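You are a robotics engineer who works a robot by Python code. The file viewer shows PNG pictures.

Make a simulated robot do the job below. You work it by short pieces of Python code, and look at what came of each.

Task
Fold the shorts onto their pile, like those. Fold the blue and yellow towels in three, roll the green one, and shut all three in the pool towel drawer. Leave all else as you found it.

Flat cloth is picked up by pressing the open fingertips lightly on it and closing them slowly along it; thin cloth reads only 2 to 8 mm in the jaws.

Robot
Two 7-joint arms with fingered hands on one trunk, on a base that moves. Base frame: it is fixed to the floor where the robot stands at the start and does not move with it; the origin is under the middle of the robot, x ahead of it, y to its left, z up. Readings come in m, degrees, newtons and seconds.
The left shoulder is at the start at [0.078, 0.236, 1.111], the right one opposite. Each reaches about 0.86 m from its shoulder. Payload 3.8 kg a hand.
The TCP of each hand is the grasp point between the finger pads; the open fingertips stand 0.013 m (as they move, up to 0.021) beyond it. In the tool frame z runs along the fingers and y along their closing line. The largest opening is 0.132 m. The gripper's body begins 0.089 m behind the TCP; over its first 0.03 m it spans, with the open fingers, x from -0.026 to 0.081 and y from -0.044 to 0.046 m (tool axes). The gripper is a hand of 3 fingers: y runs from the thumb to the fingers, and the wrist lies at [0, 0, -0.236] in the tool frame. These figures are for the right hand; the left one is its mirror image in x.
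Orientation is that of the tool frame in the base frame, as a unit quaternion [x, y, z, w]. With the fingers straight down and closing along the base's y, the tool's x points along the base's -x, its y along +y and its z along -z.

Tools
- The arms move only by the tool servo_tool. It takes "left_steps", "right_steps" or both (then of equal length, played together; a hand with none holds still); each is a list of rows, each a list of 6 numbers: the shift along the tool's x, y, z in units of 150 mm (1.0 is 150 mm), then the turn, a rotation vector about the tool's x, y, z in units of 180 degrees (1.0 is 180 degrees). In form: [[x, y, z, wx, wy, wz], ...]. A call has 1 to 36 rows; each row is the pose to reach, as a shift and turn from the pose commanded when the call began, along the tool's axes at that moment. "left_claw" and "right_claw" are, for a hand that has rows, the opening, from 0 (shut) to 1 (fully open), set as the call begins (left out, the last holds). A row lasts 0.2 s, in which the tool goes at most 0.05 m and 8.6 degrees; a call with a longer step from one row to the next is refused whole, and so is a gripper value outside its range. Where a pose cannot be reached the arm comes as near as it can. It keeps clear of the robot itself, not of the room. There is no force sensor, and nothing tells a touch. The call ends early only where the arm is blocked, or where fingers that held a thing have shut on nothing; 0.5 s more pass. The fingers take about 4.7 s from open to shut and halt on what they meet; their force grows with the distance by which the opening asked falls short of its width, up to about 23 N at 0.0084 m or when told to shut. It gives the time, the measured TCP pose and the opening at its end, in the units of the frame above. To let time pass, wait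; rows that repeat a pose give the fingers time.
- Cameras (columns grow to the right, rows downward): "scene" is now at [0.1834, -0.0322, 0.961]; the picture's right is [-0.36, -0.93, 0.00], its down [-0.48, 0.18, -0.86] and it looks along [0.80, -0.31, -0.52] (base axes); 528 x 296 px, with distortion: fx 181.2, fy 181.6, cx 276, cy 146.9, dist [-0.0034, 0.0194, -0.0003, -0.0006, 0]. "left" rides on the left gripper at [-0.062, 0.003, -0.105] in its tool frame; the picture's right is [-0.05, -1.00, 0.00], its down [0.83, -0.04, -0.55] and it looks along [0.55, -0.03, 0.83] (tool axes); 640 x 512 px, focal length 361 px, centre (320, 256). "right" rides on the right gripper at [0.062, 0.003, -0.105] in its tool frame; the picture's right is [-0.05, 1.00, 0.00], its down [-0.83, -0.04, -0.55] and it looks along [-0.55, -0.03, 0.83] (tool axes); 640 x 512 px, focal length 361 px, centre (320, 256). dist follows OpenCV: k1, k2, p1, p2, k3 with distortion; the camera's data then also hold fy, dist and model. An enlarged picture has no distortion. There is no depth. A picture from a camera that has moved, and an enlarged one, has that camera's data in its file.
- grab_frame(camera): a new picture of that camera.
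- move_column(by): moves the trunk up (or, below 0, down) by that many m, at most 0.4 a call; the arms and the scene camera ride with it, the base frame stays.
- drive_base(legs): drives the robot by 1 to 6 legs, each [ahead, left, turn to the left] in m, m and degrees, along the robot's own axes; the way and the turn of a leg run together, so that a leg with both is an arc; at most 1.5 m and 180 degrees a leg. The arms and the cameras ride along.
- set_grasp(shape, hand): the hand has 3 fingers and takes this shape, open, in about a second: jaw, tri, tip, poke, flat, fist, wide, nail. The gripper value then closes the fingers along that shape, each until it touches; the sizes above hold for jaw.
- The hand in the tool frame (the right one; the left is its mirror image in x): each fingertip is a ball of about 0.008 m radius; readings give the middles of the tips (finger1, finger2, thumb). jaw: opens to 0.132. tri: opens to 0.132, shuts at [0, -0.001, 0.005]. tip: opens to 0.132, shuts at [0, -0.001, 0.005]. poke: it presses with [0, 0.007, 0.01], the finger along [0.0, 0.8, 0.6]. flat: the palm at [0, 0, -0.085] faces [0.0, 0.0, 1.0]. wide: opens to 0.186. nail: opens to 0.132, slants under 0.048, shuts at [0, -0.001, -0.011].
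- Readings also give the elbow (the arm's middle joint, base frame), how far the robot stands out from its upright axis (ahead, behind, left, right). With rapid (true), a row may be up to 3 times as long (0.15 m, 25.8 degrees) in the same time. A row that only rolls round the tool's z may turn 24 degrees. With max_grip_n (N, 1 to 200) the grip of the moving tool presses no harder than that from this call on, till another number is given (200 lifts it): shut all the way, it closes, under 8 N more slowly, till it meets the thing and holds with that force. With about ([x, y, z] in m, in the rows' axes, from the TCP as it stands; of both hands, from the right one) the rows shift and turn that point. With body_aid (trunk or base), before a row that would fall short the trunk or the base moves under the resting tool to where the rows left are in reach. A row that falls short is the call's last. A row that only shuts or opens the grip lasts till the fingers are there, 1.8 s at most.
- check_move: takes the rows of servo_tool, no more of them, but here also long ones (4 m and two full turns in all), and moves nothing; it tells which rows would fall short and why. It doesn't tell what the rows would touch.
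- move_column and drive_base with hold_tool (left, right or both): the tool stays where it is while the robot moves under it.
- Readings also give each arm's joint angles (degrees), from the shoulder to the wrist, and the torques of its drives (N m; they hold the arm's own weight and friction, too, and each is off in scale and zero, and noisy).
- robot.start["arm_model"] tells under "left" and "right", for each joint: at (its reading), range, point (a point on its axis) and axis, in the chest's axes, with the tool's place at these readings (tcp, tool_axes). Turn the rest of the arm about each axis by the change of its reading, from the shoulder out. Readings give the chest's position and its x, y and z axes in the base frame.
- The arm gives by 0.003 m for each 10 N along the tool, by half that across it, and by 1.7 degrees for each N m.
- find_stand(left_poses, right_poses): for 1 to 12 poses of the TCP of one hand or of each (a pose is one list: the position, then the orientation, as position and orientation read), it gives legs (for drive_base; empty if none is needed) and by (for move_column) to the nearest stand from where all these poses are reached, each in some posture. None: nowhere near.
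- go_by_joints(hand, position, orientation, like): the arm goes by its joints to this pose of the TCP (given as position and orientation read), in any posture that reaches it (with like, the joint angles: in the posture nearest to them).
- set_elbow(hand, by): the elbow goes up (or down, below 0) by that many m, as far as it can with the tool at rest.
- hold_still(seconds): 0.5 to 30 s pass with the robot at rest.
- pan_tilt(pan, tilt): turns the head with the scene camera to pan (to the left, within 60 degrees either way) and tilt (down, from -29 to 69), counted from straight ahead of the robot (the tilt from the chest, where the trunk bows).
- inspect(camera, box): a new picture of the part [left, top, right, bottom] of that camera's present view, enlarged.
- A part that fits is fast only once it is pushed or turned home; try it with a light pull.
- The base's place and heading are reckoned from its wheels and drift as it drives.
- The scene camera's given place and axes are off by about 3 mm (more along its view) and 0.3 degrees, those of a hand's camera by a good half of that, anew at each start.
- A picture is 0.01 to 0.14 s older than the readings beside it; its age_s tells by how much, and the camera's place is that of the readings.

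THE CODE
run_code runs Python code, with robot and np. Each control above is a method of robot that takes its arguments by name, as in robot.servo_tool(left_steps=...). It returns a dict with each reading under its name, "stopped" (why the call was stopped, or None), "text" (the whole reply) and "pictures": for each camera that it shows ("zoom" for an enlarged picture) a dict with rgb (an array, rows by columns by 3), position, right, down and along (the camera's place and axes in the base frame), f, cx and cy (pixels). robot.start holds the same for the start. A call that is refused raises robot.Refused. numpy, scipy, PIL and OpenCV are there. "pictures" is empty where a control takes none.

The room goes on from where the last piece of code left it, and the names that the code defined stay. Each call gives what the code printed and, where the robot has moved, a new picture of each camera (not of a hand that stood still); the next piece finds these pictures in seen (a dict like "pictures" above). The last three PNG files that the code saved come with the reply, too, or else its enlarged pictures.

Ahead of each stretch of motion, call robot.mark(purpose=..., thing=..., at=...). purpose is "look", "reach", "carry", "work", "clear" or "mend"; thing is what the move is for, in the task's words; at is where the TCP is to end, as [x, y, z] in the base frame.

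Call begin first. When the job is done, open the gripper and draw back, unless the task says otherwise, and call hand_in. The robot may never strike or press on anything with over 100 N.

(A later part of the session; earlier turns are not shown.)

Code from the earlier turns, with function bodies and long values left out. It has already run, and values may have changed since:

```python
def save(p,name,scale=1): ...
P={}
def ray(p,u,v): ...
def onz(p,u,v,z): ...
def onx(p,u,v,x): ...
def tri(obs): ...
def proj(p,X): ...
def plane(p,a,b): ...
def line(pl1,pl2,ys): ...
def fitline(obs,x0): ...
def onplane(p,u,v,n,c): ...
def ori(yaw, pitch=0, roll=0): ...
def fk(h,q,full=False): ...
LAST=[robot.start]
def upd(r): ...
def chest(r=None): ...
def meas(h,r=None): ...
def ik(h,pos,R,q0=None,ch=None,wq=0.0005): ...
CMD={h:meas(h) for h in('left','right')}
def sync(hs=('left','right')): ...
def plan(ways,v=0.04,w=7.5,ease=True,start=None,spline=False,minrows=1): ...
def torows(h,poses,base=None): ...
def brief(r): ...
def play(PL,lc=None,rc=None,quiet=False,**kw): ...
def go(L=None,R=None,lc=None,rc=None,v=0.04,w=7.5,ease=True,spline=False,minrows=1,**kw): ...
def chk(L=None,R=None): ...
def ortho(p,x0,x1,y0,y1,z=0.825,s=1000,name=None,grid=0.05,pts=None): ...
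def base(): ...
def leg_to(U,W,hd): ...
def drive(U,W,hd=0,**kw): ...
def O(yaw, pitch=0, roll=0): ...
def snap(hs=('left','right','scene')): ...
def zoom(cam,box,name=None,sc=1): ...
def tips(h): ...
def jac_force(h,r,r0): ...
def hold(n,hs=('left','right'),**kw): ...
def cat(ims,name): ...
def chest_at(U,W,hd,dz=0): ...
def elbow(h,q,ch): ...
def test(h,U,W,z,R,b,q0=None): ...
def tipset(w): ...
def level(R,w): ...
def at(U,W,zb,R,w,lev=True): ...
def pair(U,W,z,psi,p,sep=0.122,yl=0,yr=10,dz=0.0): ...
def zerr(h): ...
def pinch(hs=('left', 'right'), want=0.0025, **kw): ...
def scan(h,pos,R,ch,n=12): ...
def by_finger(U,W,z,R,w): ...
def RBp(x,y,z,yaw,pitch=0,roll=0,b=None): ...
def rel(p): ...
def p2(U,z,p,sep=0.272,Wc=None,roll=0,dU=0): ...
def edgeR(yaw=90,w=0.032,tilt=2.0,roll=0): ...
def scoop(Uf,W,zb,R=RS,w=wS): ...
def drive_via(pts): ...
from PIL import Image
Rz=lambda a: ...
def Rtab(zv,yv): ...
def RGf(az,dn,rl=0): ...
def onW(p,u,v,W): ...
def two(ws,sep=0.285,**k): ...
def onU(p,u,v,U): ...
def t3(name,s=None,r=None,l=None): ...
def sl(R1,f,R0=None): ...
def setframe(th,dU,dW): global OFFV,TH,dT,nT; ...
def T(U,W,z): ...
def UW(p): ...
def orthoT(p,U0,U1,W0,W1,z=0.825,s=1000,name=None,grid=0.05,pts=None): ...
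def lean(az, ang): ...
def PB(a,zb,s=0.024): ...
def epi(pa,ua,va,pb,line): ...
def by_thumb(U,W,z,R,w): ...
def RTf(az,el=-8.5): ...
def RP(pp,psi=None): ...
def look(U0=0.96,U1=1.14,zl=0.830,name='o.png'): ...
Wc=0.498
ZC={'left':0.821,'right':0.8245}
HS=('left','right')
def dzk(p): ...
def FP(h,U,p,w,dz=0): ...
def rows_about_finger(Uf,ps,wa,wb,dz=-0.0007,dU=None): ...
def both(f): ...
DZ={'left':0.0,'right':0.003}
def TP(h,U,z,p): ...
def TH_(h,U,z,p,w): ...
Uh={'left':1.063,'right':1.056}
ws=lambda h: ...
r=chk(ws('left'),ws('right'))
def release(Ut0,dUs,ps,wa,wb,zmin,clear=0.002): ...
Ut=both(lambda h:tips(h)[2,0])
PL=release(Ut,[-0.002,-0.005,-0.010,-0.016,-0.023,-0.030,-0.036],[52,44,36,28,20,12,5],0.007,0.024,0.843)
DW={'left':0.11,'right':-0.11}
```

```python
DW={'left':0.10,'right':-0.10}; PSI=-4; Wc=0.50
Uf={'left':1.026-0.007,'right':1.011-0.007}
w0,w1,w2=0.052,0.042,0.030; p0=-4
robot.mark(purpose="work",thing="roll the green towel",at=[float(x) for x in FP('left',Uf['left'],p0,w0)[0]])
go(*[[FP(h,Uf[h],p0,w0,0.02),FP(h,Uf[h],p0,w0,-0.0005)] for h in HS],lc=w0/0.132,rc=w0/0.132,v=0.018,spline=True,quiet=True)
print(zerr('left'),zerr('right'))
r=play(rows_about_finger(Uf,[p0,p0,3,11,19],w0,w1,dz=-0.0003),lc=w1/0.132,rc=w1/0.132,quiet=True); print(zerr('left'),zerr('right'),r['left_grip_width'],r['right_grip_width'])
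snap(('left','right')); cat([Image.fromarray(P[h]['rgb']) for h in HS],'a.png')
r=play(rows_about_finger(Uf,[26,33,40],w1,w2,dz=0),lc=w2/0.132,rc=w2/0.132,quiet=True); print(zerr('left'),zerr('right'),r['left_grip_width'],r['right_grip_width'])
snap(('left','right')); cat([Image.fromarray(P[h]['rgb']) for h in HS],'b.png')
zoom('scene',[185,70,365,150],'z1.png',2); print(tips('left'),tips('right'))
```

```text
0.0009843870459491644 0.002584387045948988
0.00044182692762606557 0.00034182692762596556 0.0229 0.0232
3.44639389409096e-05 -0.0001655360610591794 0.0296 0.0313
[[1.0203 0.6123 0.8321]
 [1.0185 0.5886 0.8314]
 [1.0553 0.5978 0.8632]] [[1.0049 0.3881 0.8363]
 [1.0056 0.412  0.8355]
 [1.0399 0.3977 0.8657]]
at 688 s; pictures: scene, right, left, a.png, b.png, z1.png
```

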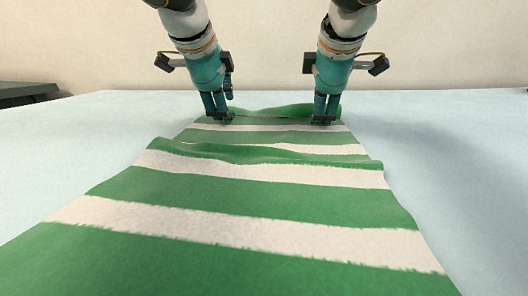

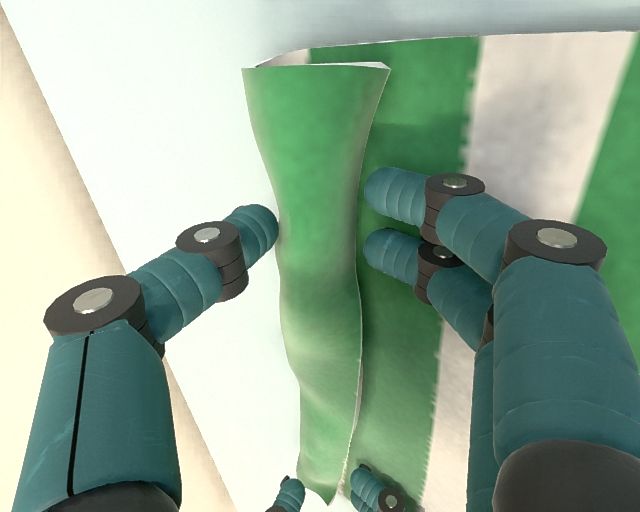

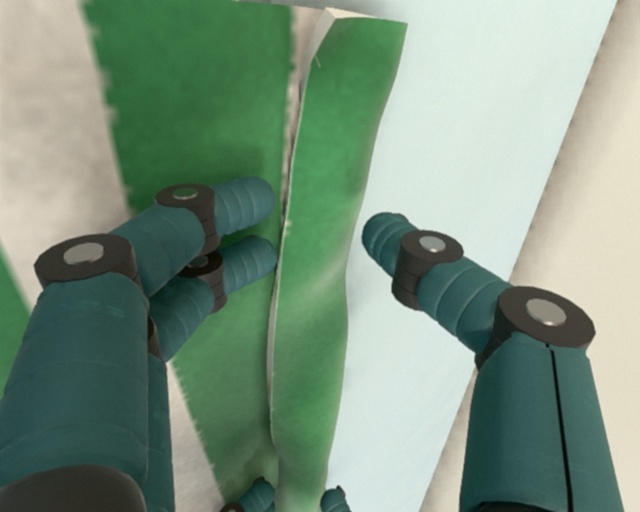

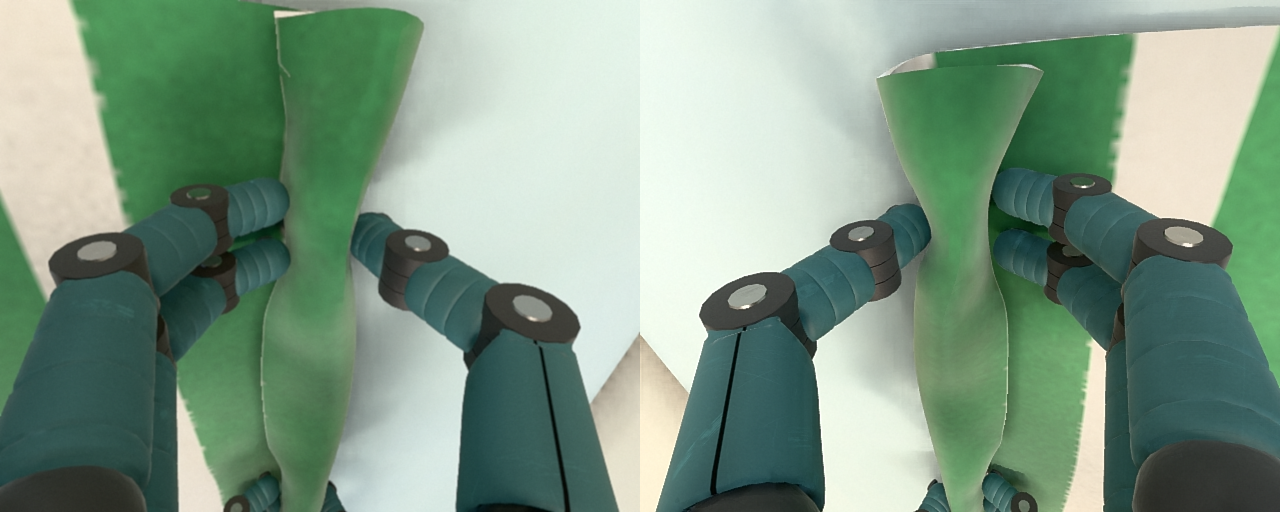

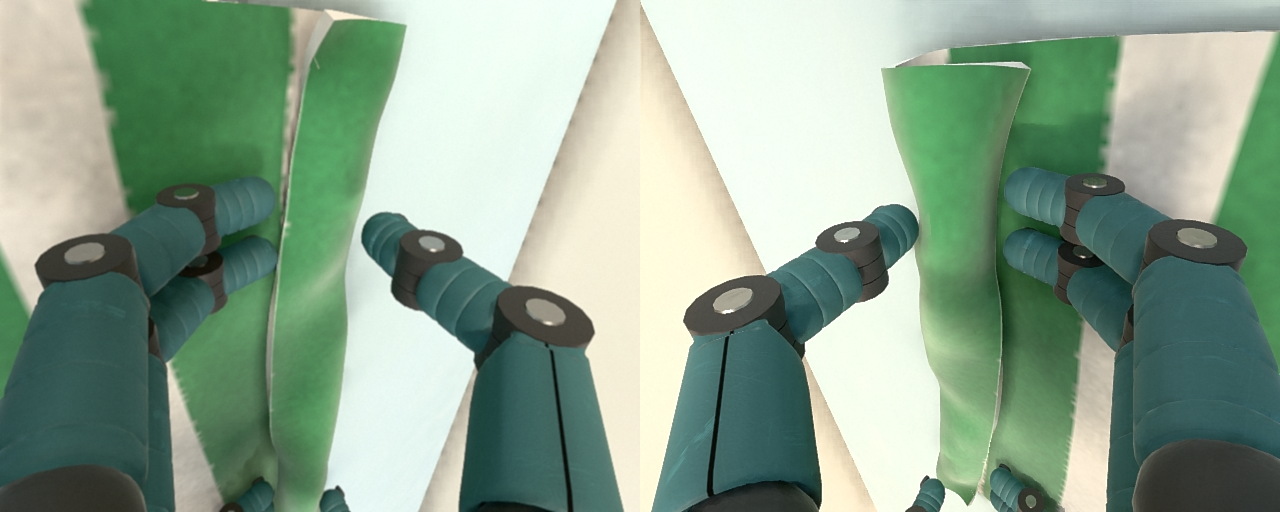

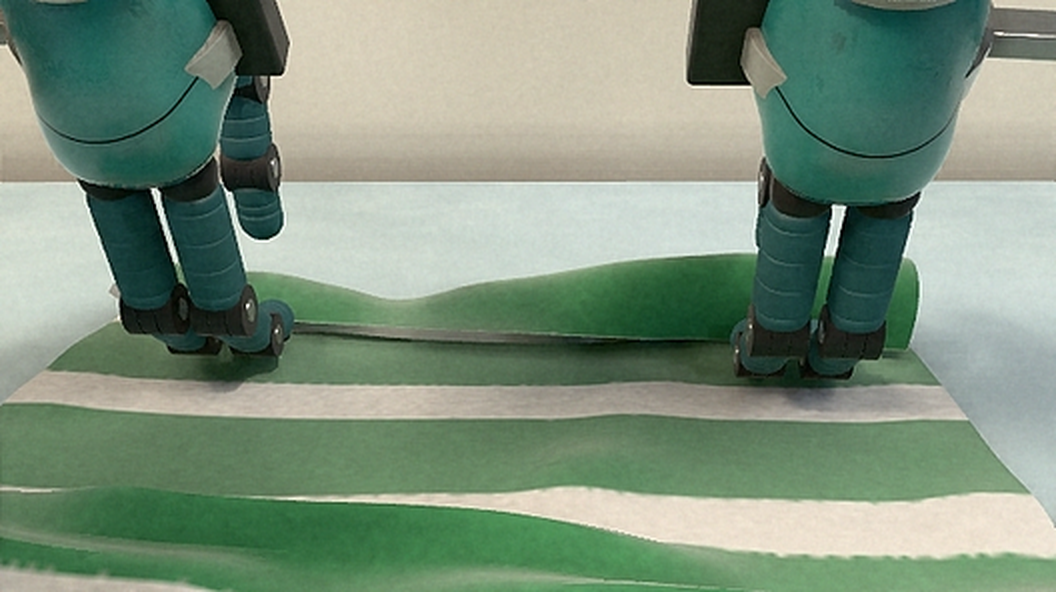

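```python
w0=0.052
robot.mark(purpose="mend",thing="roll the green towel",at=[float(x) for x in FP('left',Uf['left'],p0,w0)[0]])
Uf={'left':1.019,'right':1.003}
go(*[[FP(h,Uf[h]-0.004,20,w0,0.012),FP(h,Uf[h]-0.002,p0,w0,0.012)] for h in HS],lc=w0/0.132,rc=w0/0.132,v=0.018,w=7.5,spline=True,quiet=True)
look(); zoom('scene',[185,70,365,150],'z1.png',2)
```

```text
at 690 s; pictures: scene, right, left, o.png, z1.png
```

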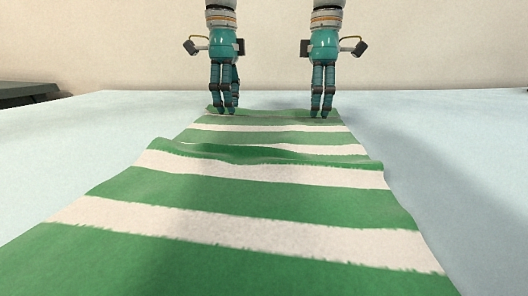

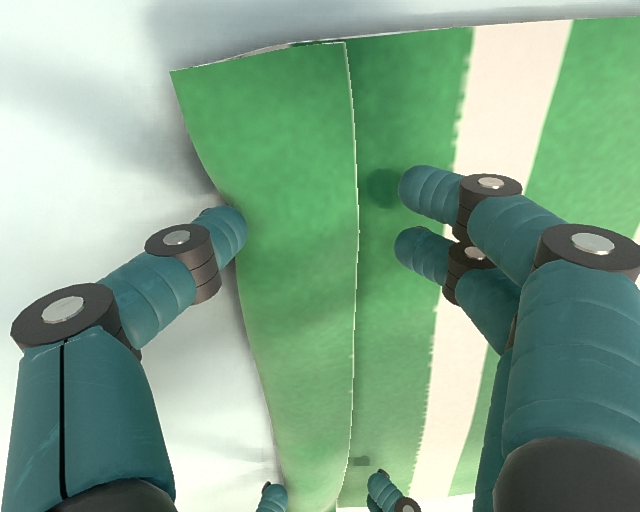

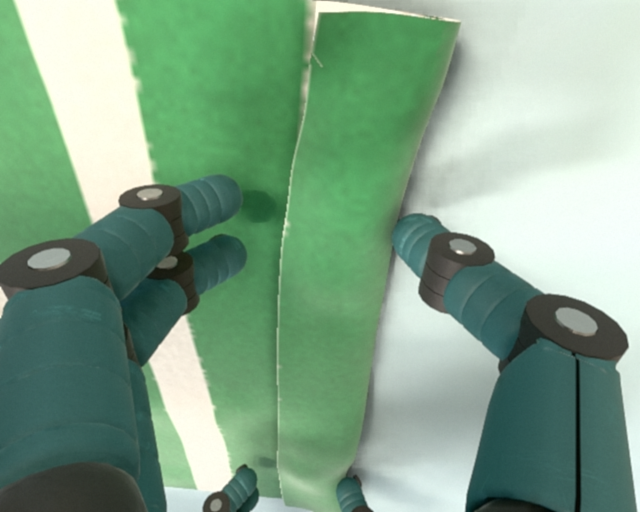

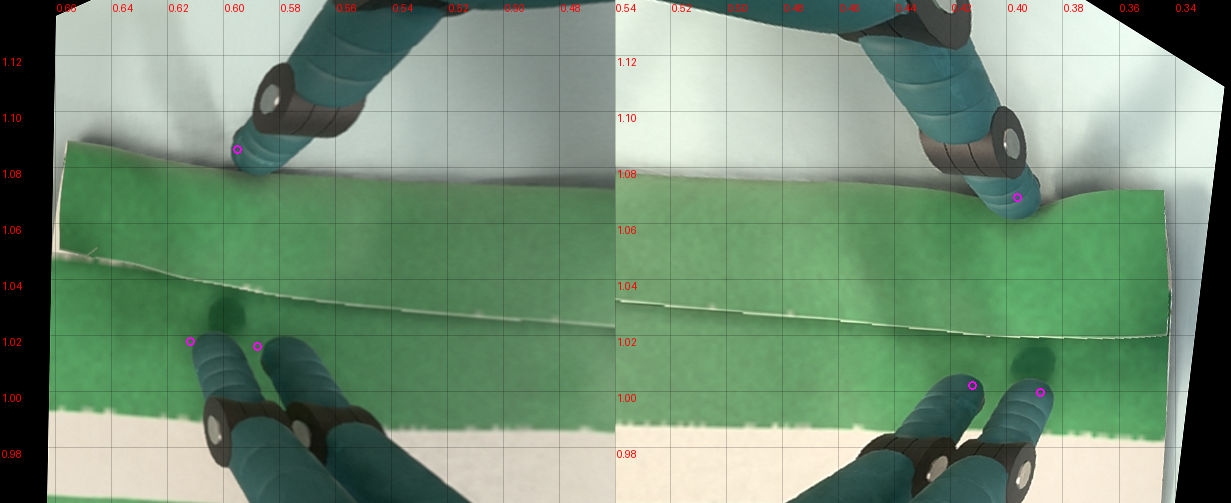

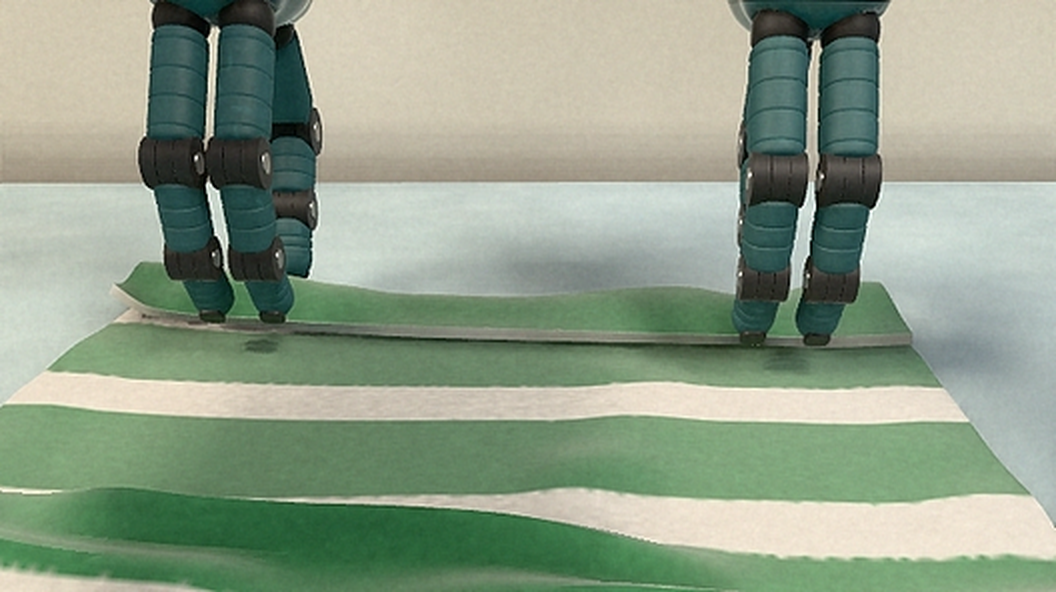

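```python
Uf={'left':1.030,'right':1.013}; PSI=-4
robot.mark(purpose="work",thing="roll the green towel",at=[float(x) for x in FP('left',Uf['left'],p0,w0)[0]])
go(*[[FP(h,Uf[h],p0,w0,0.011),FP(h,Uf[h],p0,w0,0.0015+0.0008*(h=='right'))] for h in HS],v=0.012,spline=True,quiet=True)
print(zerr('left'),zerr('right'))
w1=0.02
r=play(rows_about_finger(Uf,[p0,p0,1,7,14,21,26],w0,w1,dz=0.0018),lc=w1/0.132,rc=w1/0.132,quiet=True); print(zerr('left'),zerr('right'),r['left_grip_width'],r['right_grip_width'])
snap(('left','right')); cat([Image.fromarray(P[h]['rgb']) for h in HS],'a.png')
zoom('scene',[185,70,365,150],'z1.png',2); print(tips('left'),tips('right'))
```

```text
-0.00011561295405071448 0.0004843870459491084
-0.00046440968295902163 0.00043559031704099027 0.0128 0.0157
[[1.0364 0.6121 0.8339]
 [1.0339 0.5874 0.8334]
 [1.0571 0.5988 0.8459]] [[1.0166 0.3879 0.838 ]
 [1.0177 0.4111 0.8378]
 [1.0415 0.398  0.8509]]
at 693 s; pictures: scene, right, left, a.png, z1.png
```

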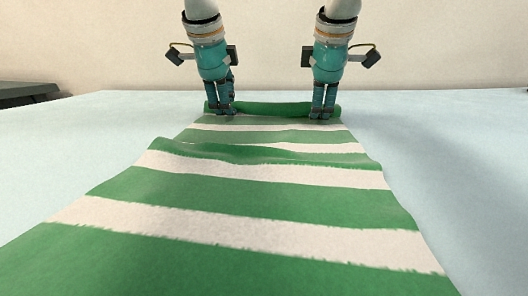

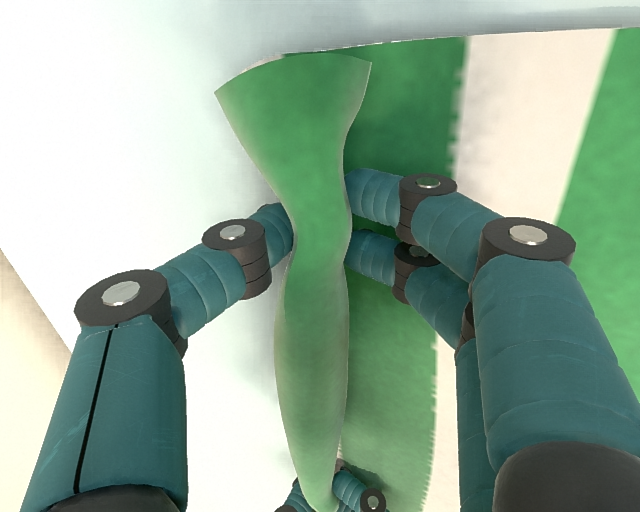

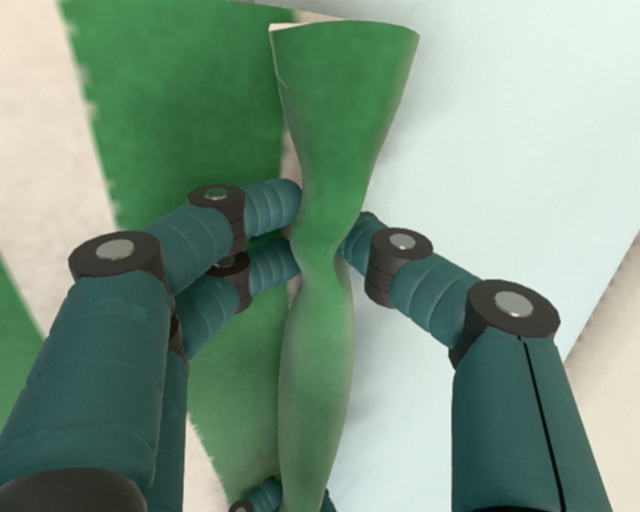

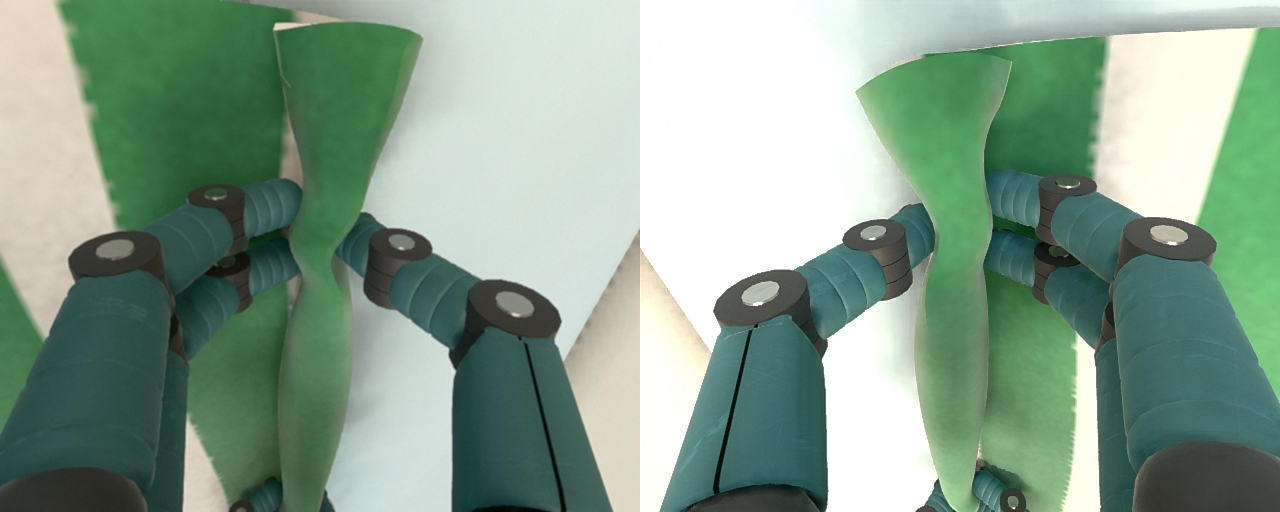

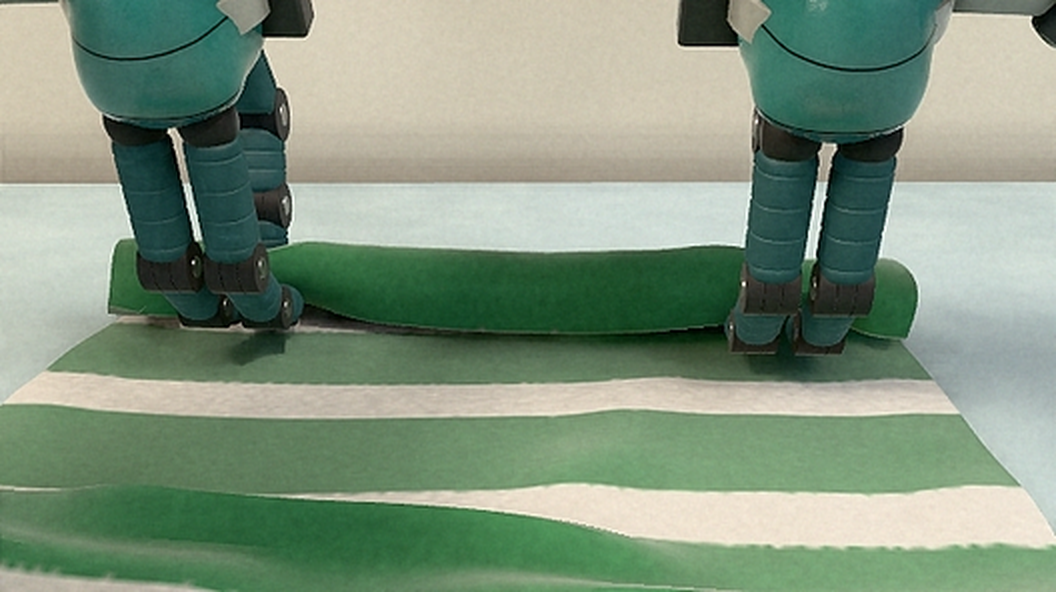

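```python
def stroke(dUs,zs_,ps,wb):
    T0=both(lambda h:tips(h)[2]); wa=both(lambda h:LAST[0][h+'_grip_width'])
    PL={h:[] for h in HS}
    for i,(du,z,p_) in enumerate(zip(dUs,zs_,ps)):
        for h in HS:
            w=min(wb,wa[h]+0.0056*(i+1))
            ts=RP(p_).apply(tipset(w)); zt=max(z+DZ[h],ZC[h]+0.008+0.0015+dzk(p_)+ts[2,2]-ts[:2,2].min())
            PL[h].append(by_thumb(T0[h][0]+du,T0[h][1],zt,RP(p_),w))
    return play(PL,lc=wb/0.132,rc=wb/0.132,quiet=True)
r=stroke([-0.001,-0.003,-0.006,-0.010,-0.015,-0.021,-0.027,-0.033,-0.037],[0.847,0.849,0.851,0.852,0.852,0.850,0.847,0.844,0.842],[25,24,23,21,19,16,13,9,6],0.045)
print(r['left_grip_width'],r['right_grip_width'])
snap(('left','right')); cat([Image.fromarray(P[h]['rgb']) for h in HS],'a.png')
go(*[[(CMD[h][0]+[0,0,0.022],RP(2)),TP(h,{'left':1.022,'right':1.005}[h],0.882,-8)] for h in HS],lc=0.052/0.132,rc=0.052/0.132,spline=True,v=0.03,quiet=True)
look(0.93,1.11); zoom('scene',[185,70,365,150],'z1.png',2)
```

```text
0.0447 0.0444
at 697 s; pictures: scene, right, left, a.png, o.png, z1.png
```

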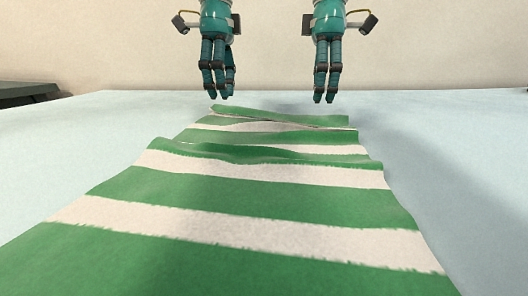

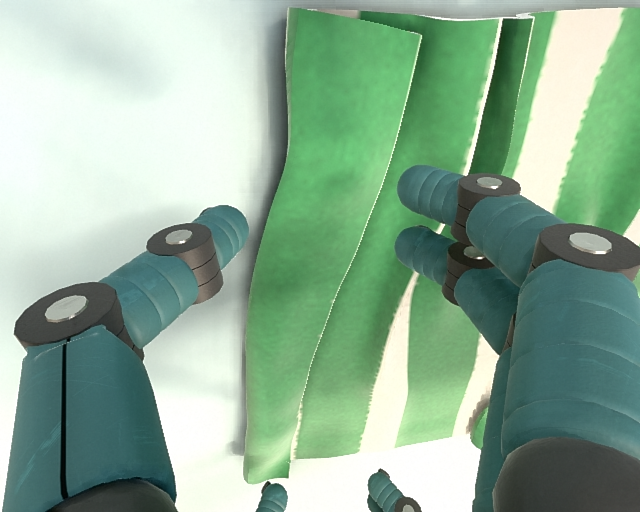

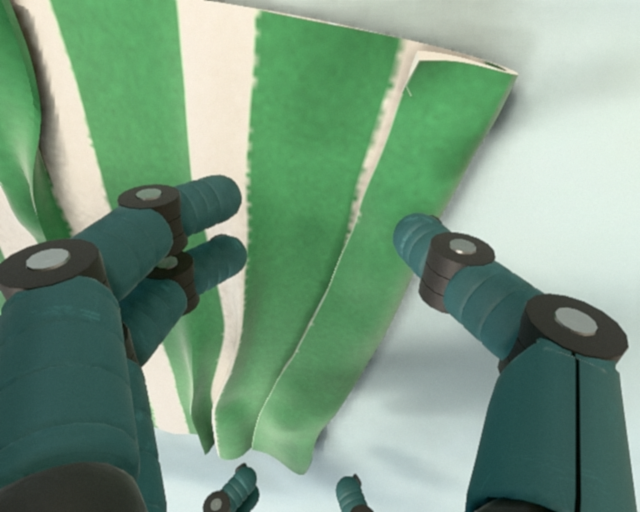

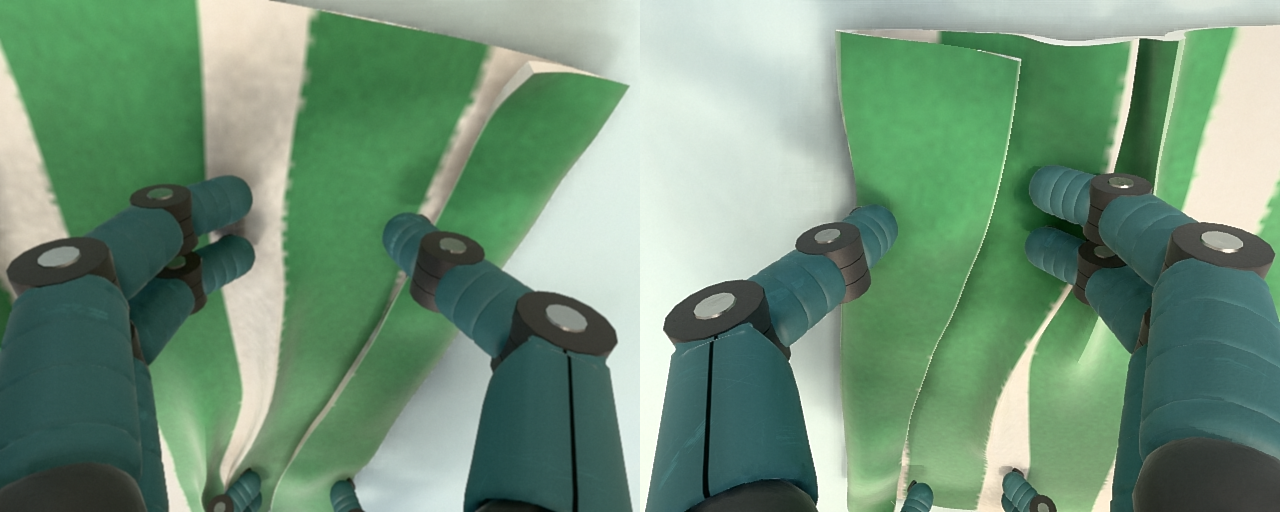

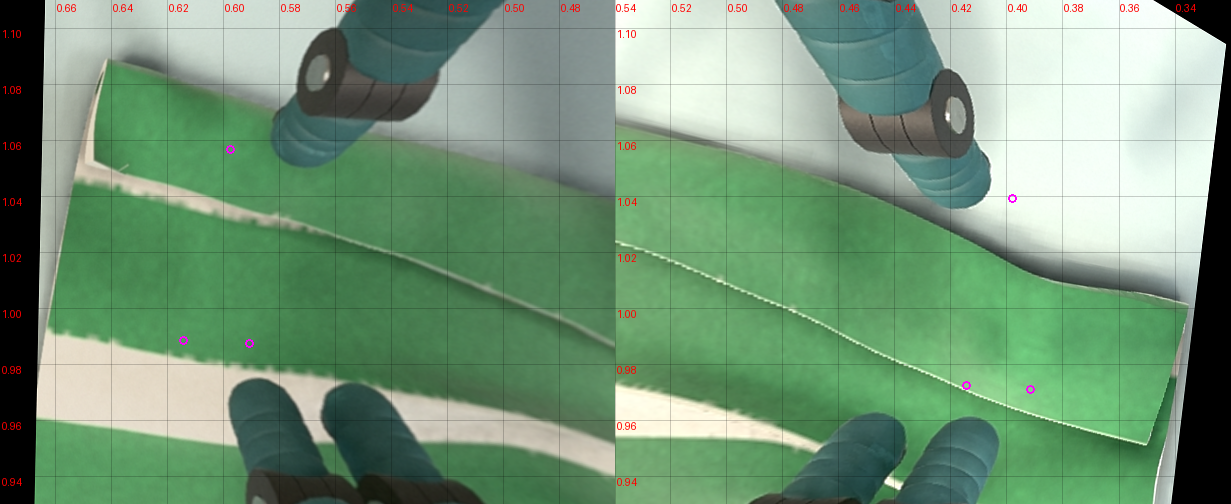

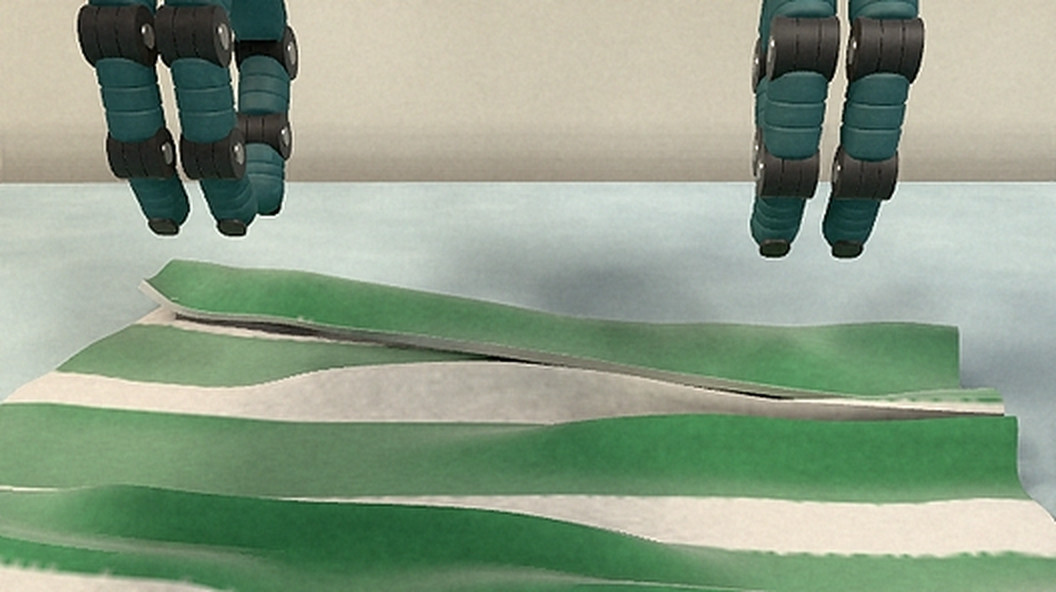

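```python
Wc=0.4935; DW={'left':0.1275,'right':-0.1275}; PSI=-11
Uf={'left':1.043-0.008,'right':0.956-0.007}
w0=0.055; p0=-4
robot.mark(purpose="mend",thing="roll the green towel",at=[float(x) for x in FP('left',Uf['left'],p0,w0)[0]])
DW['left']+=0.006; DW['right']+=0.006     # fingers' line; the pinch ends up a little to the right of it
r=chk(*[FP(h,Uf[h],p0,w0,0.002) for h in HS])
go(*[FP(h,Uf[h],p0,w0,0.032) for h in HS],lc=w0/0.132,rc=w0/0.132,v=0.025,quiet=True)
def look2(U0=0.91,U1=1.12,zl=0.830,name='o.png'):
    snap(); 
    a=orthoT(P['left'],U0,U1,Wc+0.0,Wc+0.20,z=zl,s=2800,grid=0.02,pts=list(tips('left')))
    b=orthoT(P['right'],U0,U1,Wc-0.20,Wc-0.0,z=zl+0.002,s=2800,grid=0.02,pts=list(tips('right')))
    cat([a,b],name)
look2()
```

```text
every row is in reach
left fingertips at the last pose, as now bent (base frame): [[1.1, 0.53, 0.831], [1.092, 0.507, 0.831], [1.161, 0.496, 0.827]]
right fingertips at the last pose, as now bent (base frame): [[0.969, 0.268, 0.835], [0.976, 0.291, 0.835], [1.037, 0.257, 0.831]]
at 698 s; pictures: scene, right, left, o.png
```

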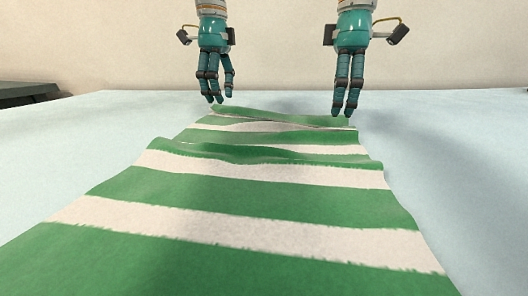

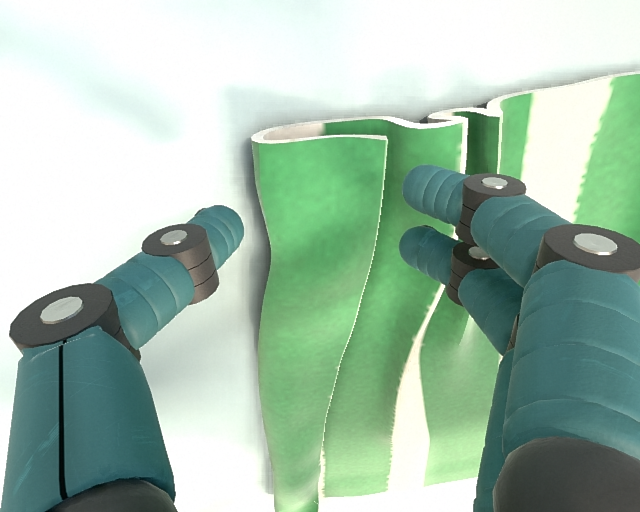

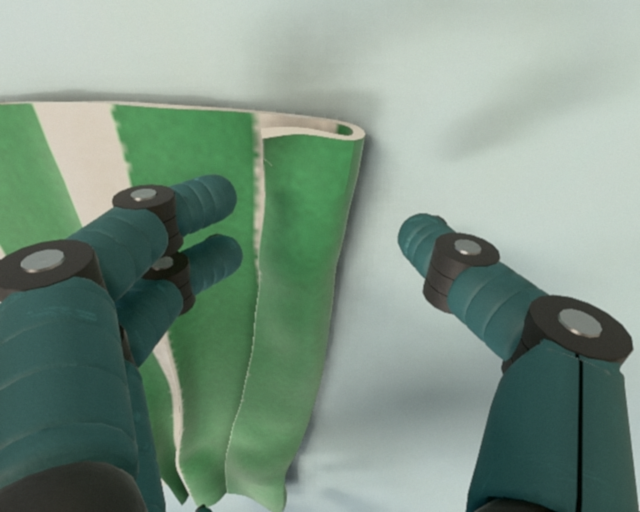

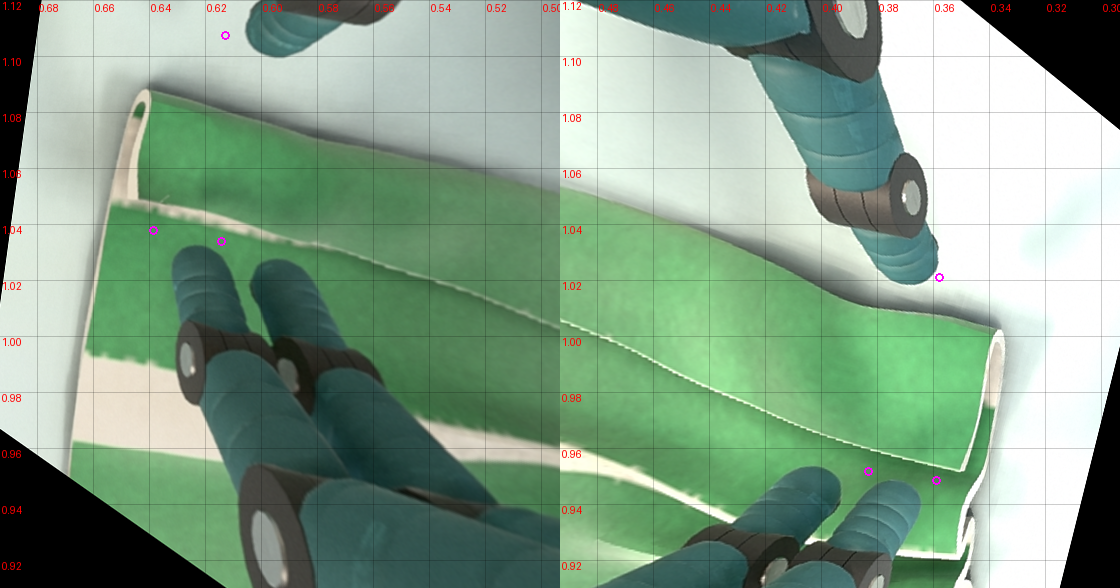

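```python
print(Wc,DW,PSI,Uf,w0,p0,ZC,DZ)
look2(0.55,1.2)
zoom('scene',[185,70,365,150],'z.png',5)
```

```text
0.4935 {'left': 0.1335, 'right': -0.1215} -11 {'left': 1.035, 'right': 0.949} 0.055 -4 {'left': 0.821, 'right': 0.8245} {'left': 0.0, 'right': 0.003}
at 698 s; pictures: o.png
```

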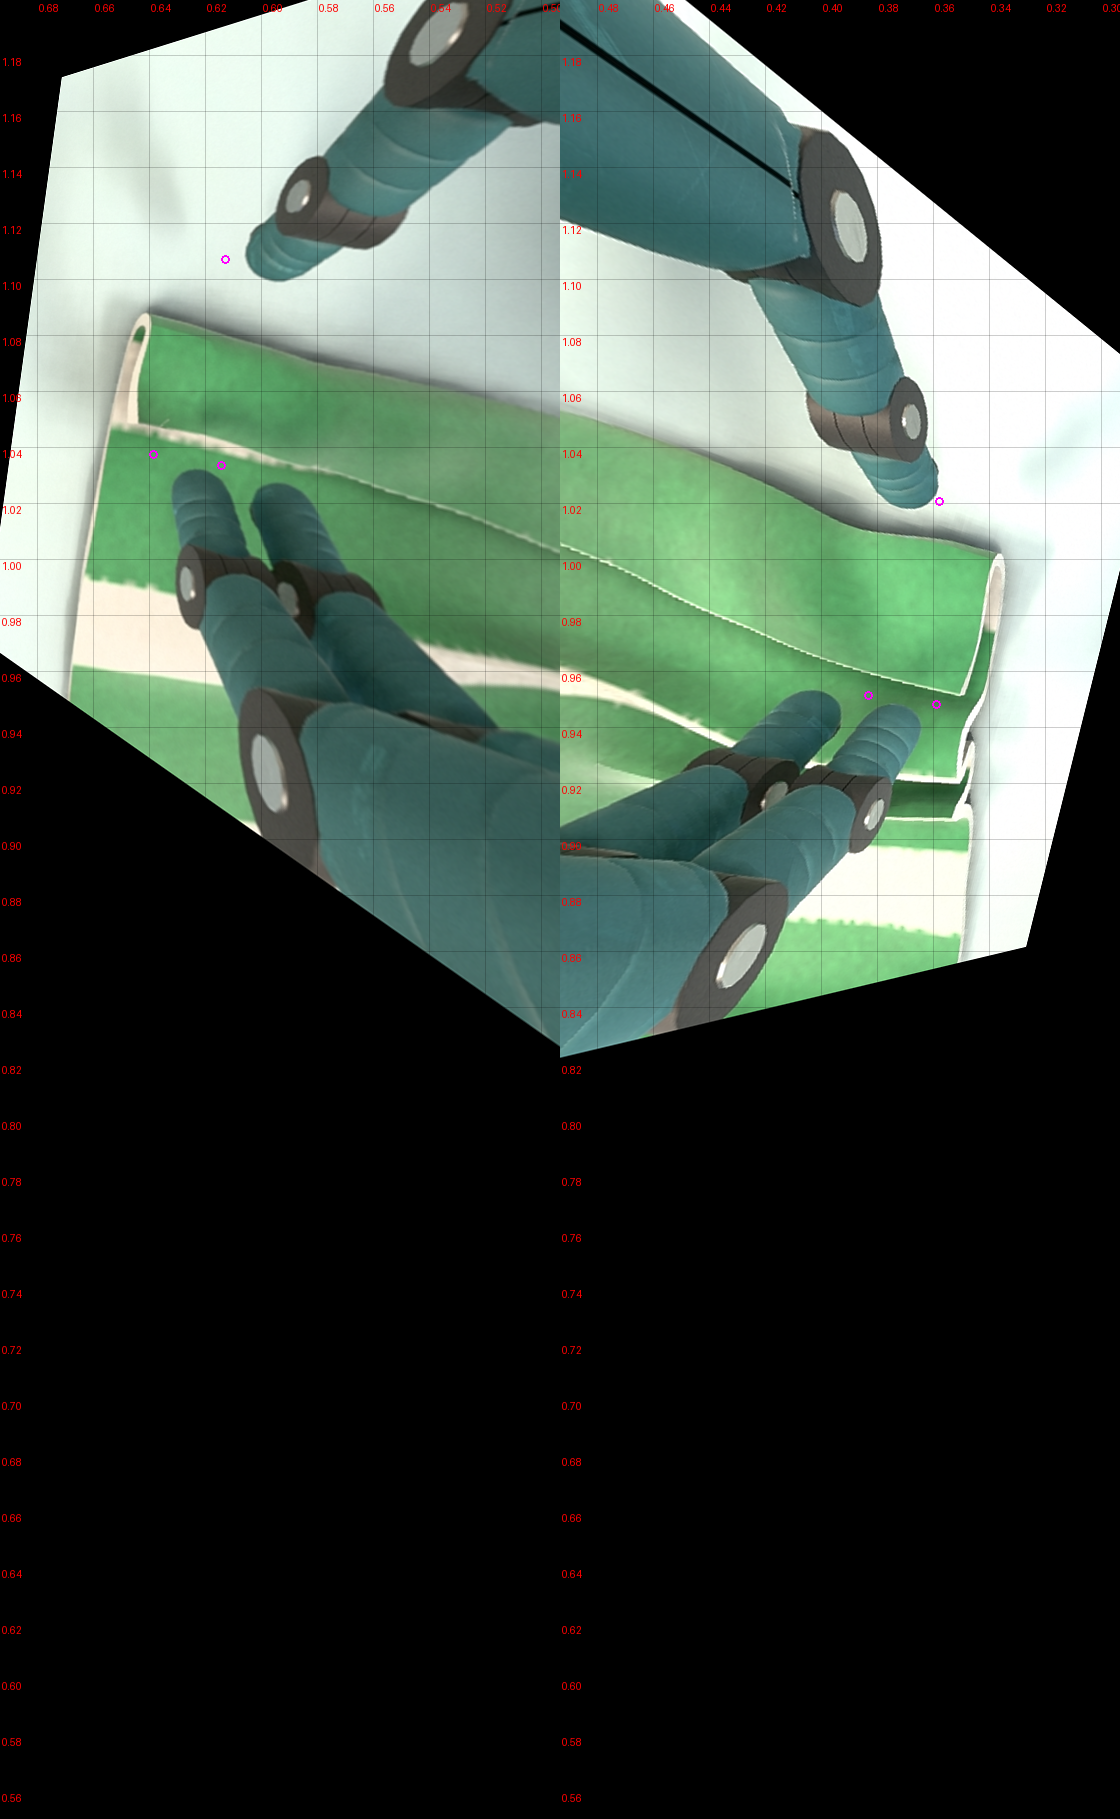

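```python
save(P['scene'],'s.png',2)
zoom('scene',[165,50,385,190],'z.png',1)
from PIL import Image
Image.fromarray(np.hstack([P['left']['rgb'],P['right']['rgb']])).save('h.png')
brief(LAST[0])
```

```text
t 698.4 
 l p[1.1287, 0.5071, 0.8633] err(mm)[ 0.9 -0.3 -0.4] 0.3deg w 0.0554 q[115, 38, -92, 52, -73, 84, 26] elb[0.92 0.7  1.14]
 r p[1.0054, 0.268, 0.8676] err(mm)[ 1.1 -0.4  0.4] 0.2deg w 0.0545 q[113, 53, -88, 85, 103, -81, -114] elb[0.8  0.07 1.15]
 base [0.4829, 0.4818, -9.0] chest [0.5138, 0.4756, 1.1043] stopped: None
at 698 s; pictures: s.png, z.png, h.png
```

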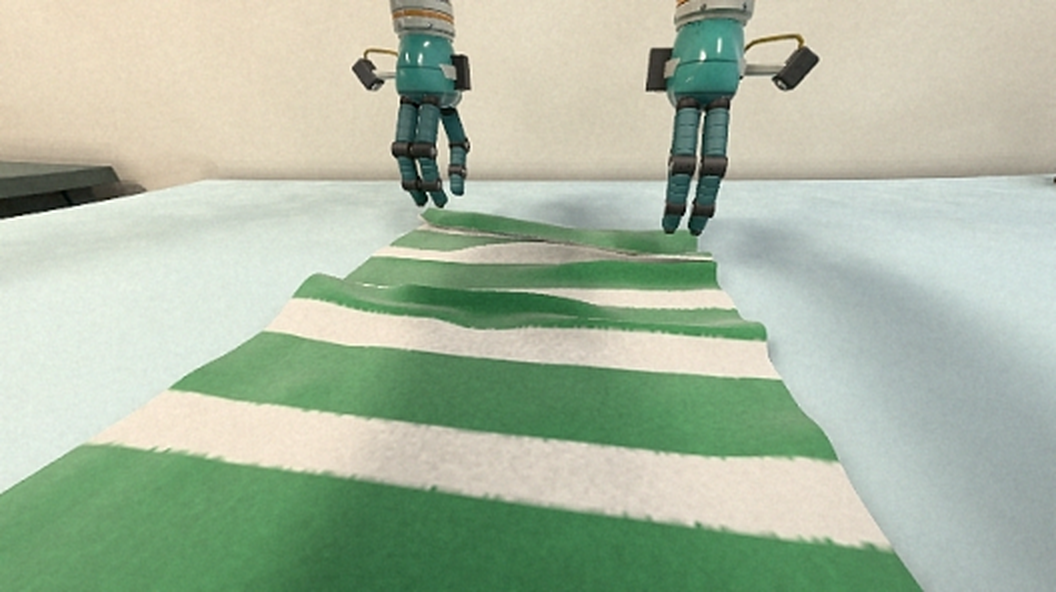

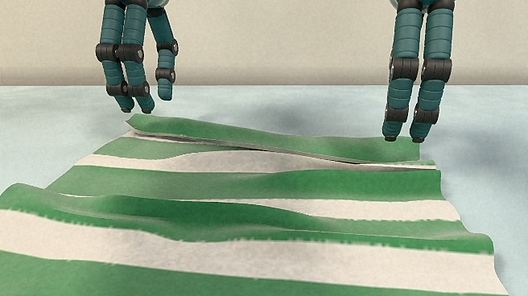

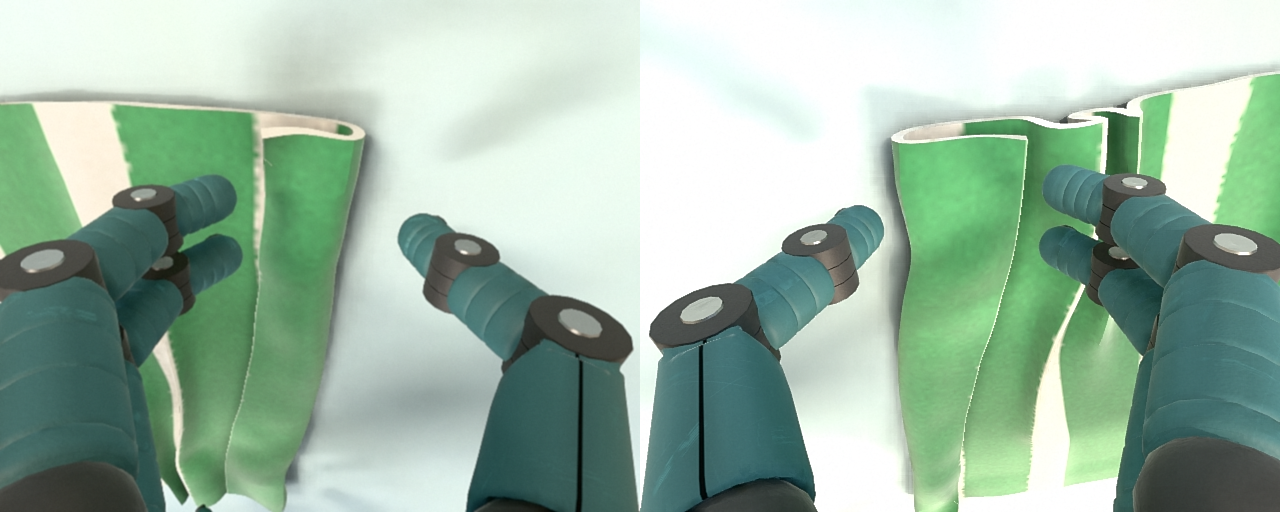

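```python
DZ0={'left':0.0015,'right':0.0023}
robot.mark(purpose='work',thing='green towel',at=[float(x) for x in FP('right',Uf['right'],26,0.007,0.0018)[0]])
go(L=FP('left',Uf['left'],p0,w0,DZ0['left']),R=FP('right',Uf['right'],p0,w0,DZ0['right']),v=0.02,quiet=True)
print({h:round(zerr(h)*1000,1) for h in HS})
play(rows_about_finger(Uf,[p0,p0,1,7,14,21,26],w0,0.007,dz=0.0018),lc=0,rc=0)
def hv(name='h.png'):
    snap(); Image.fromarray(np.hstack([P['left']['rgb'],P['right']['rgb']])).save(name)
hv(); zoom('scene',[165,50,385,190],'z.png',2)
```

```text
{'left': np.float64(-0.4), 'right': np.float64(0.4)}
t 701.4 
 l p[1.1057, 0.5158, 0.8423] err(mm)[ 0.2  0.4 -0.1] 0.2deg w 0.0090 q[114, 59, -98, 100, -108, 55, 65] elb[0.9  0.81 1.16]
 r p[0.9824, 0.2768, 0.847] err(mm)[0.5 0.4 1.1] 0.2deg w 0.0064 q[115, 57, -97, 117, 64, -73, -76] elb[0.78 0.05 1.17]
 base [0.4829, 0.4818, -9.0] chest [0.5135, 0.4758, 1.1053] stopped: None
at 702 s; pictures: scene, right, left, h.png, z.png
```

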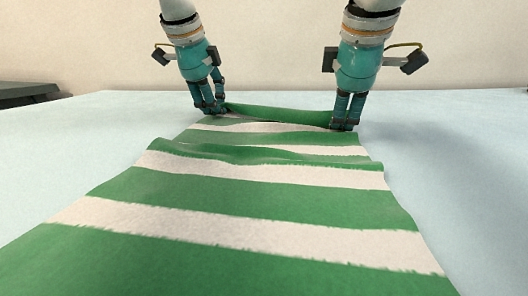

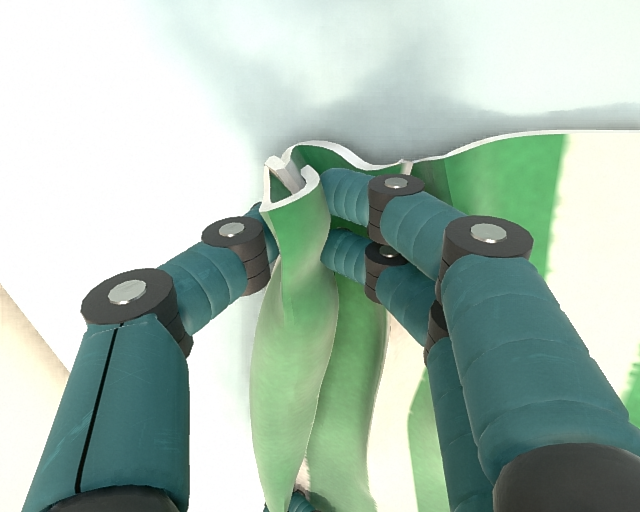

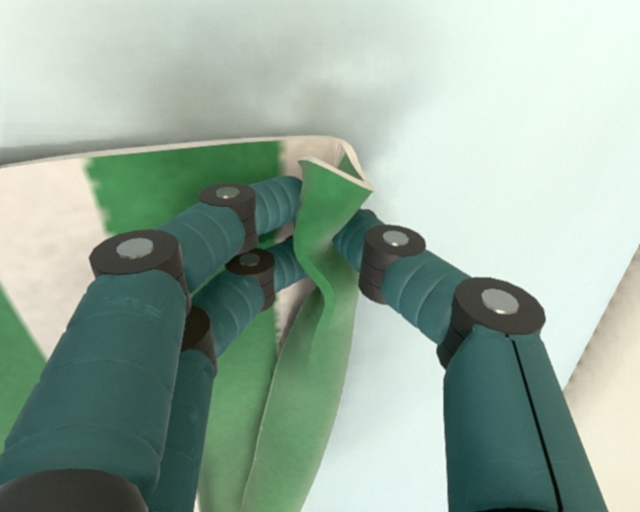

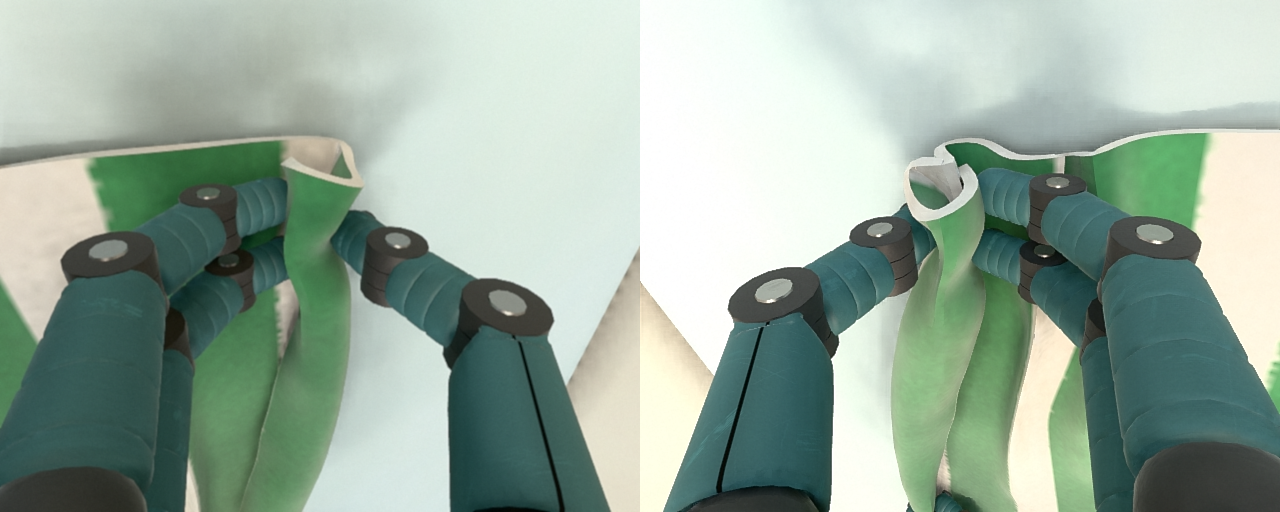

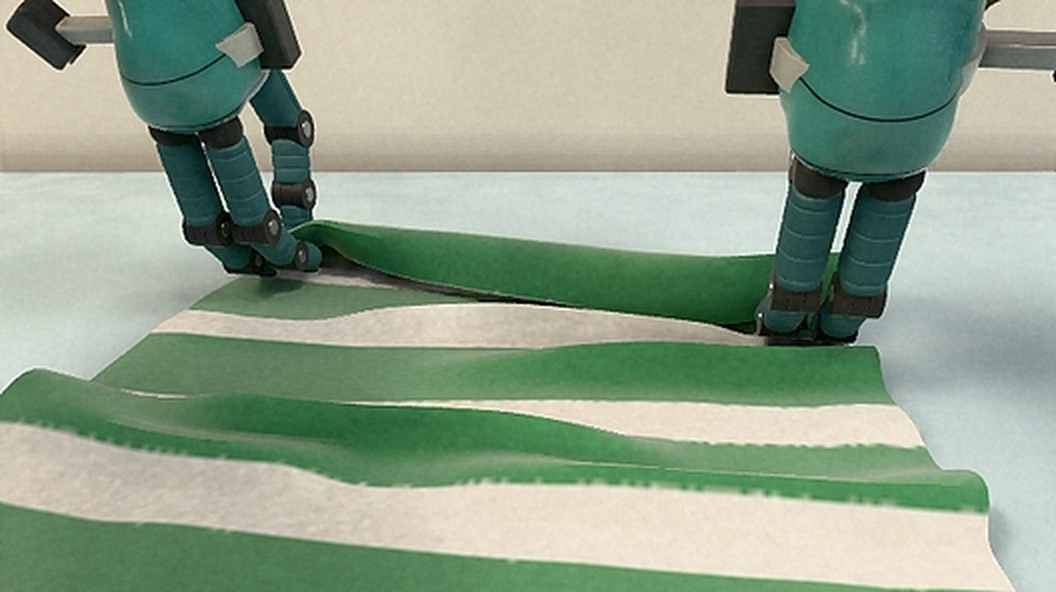

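```python
a=zoom('left',[200,100,420,320]); b=zoom('right',[210,100,430,320])
Image.fromarray(np.hstack([a['rgb'],b['rgb']])).save('h.png')
zoom('scene',[190,85,270,130],'z.png',2)
zoom('scene',[300,95,380,140],'z2.png',2)
for h in HS: print(h,tips(h).round(4), LAST[0][h+'_grip_width'])
```

```text
left [[1.0377 0.6385 0.8309]
 [1.0367 0.6153 0.8317]
 [1.0598 0.6232 0.8445]] 0.009
right [[0.95   0.3612 0.8355]
 [0.9574 0.383  0.8382]
 [0.9771 0.3675 0.8494]] 0.0064
at 703 s; pictures: h.png, z.png, z2.png
```

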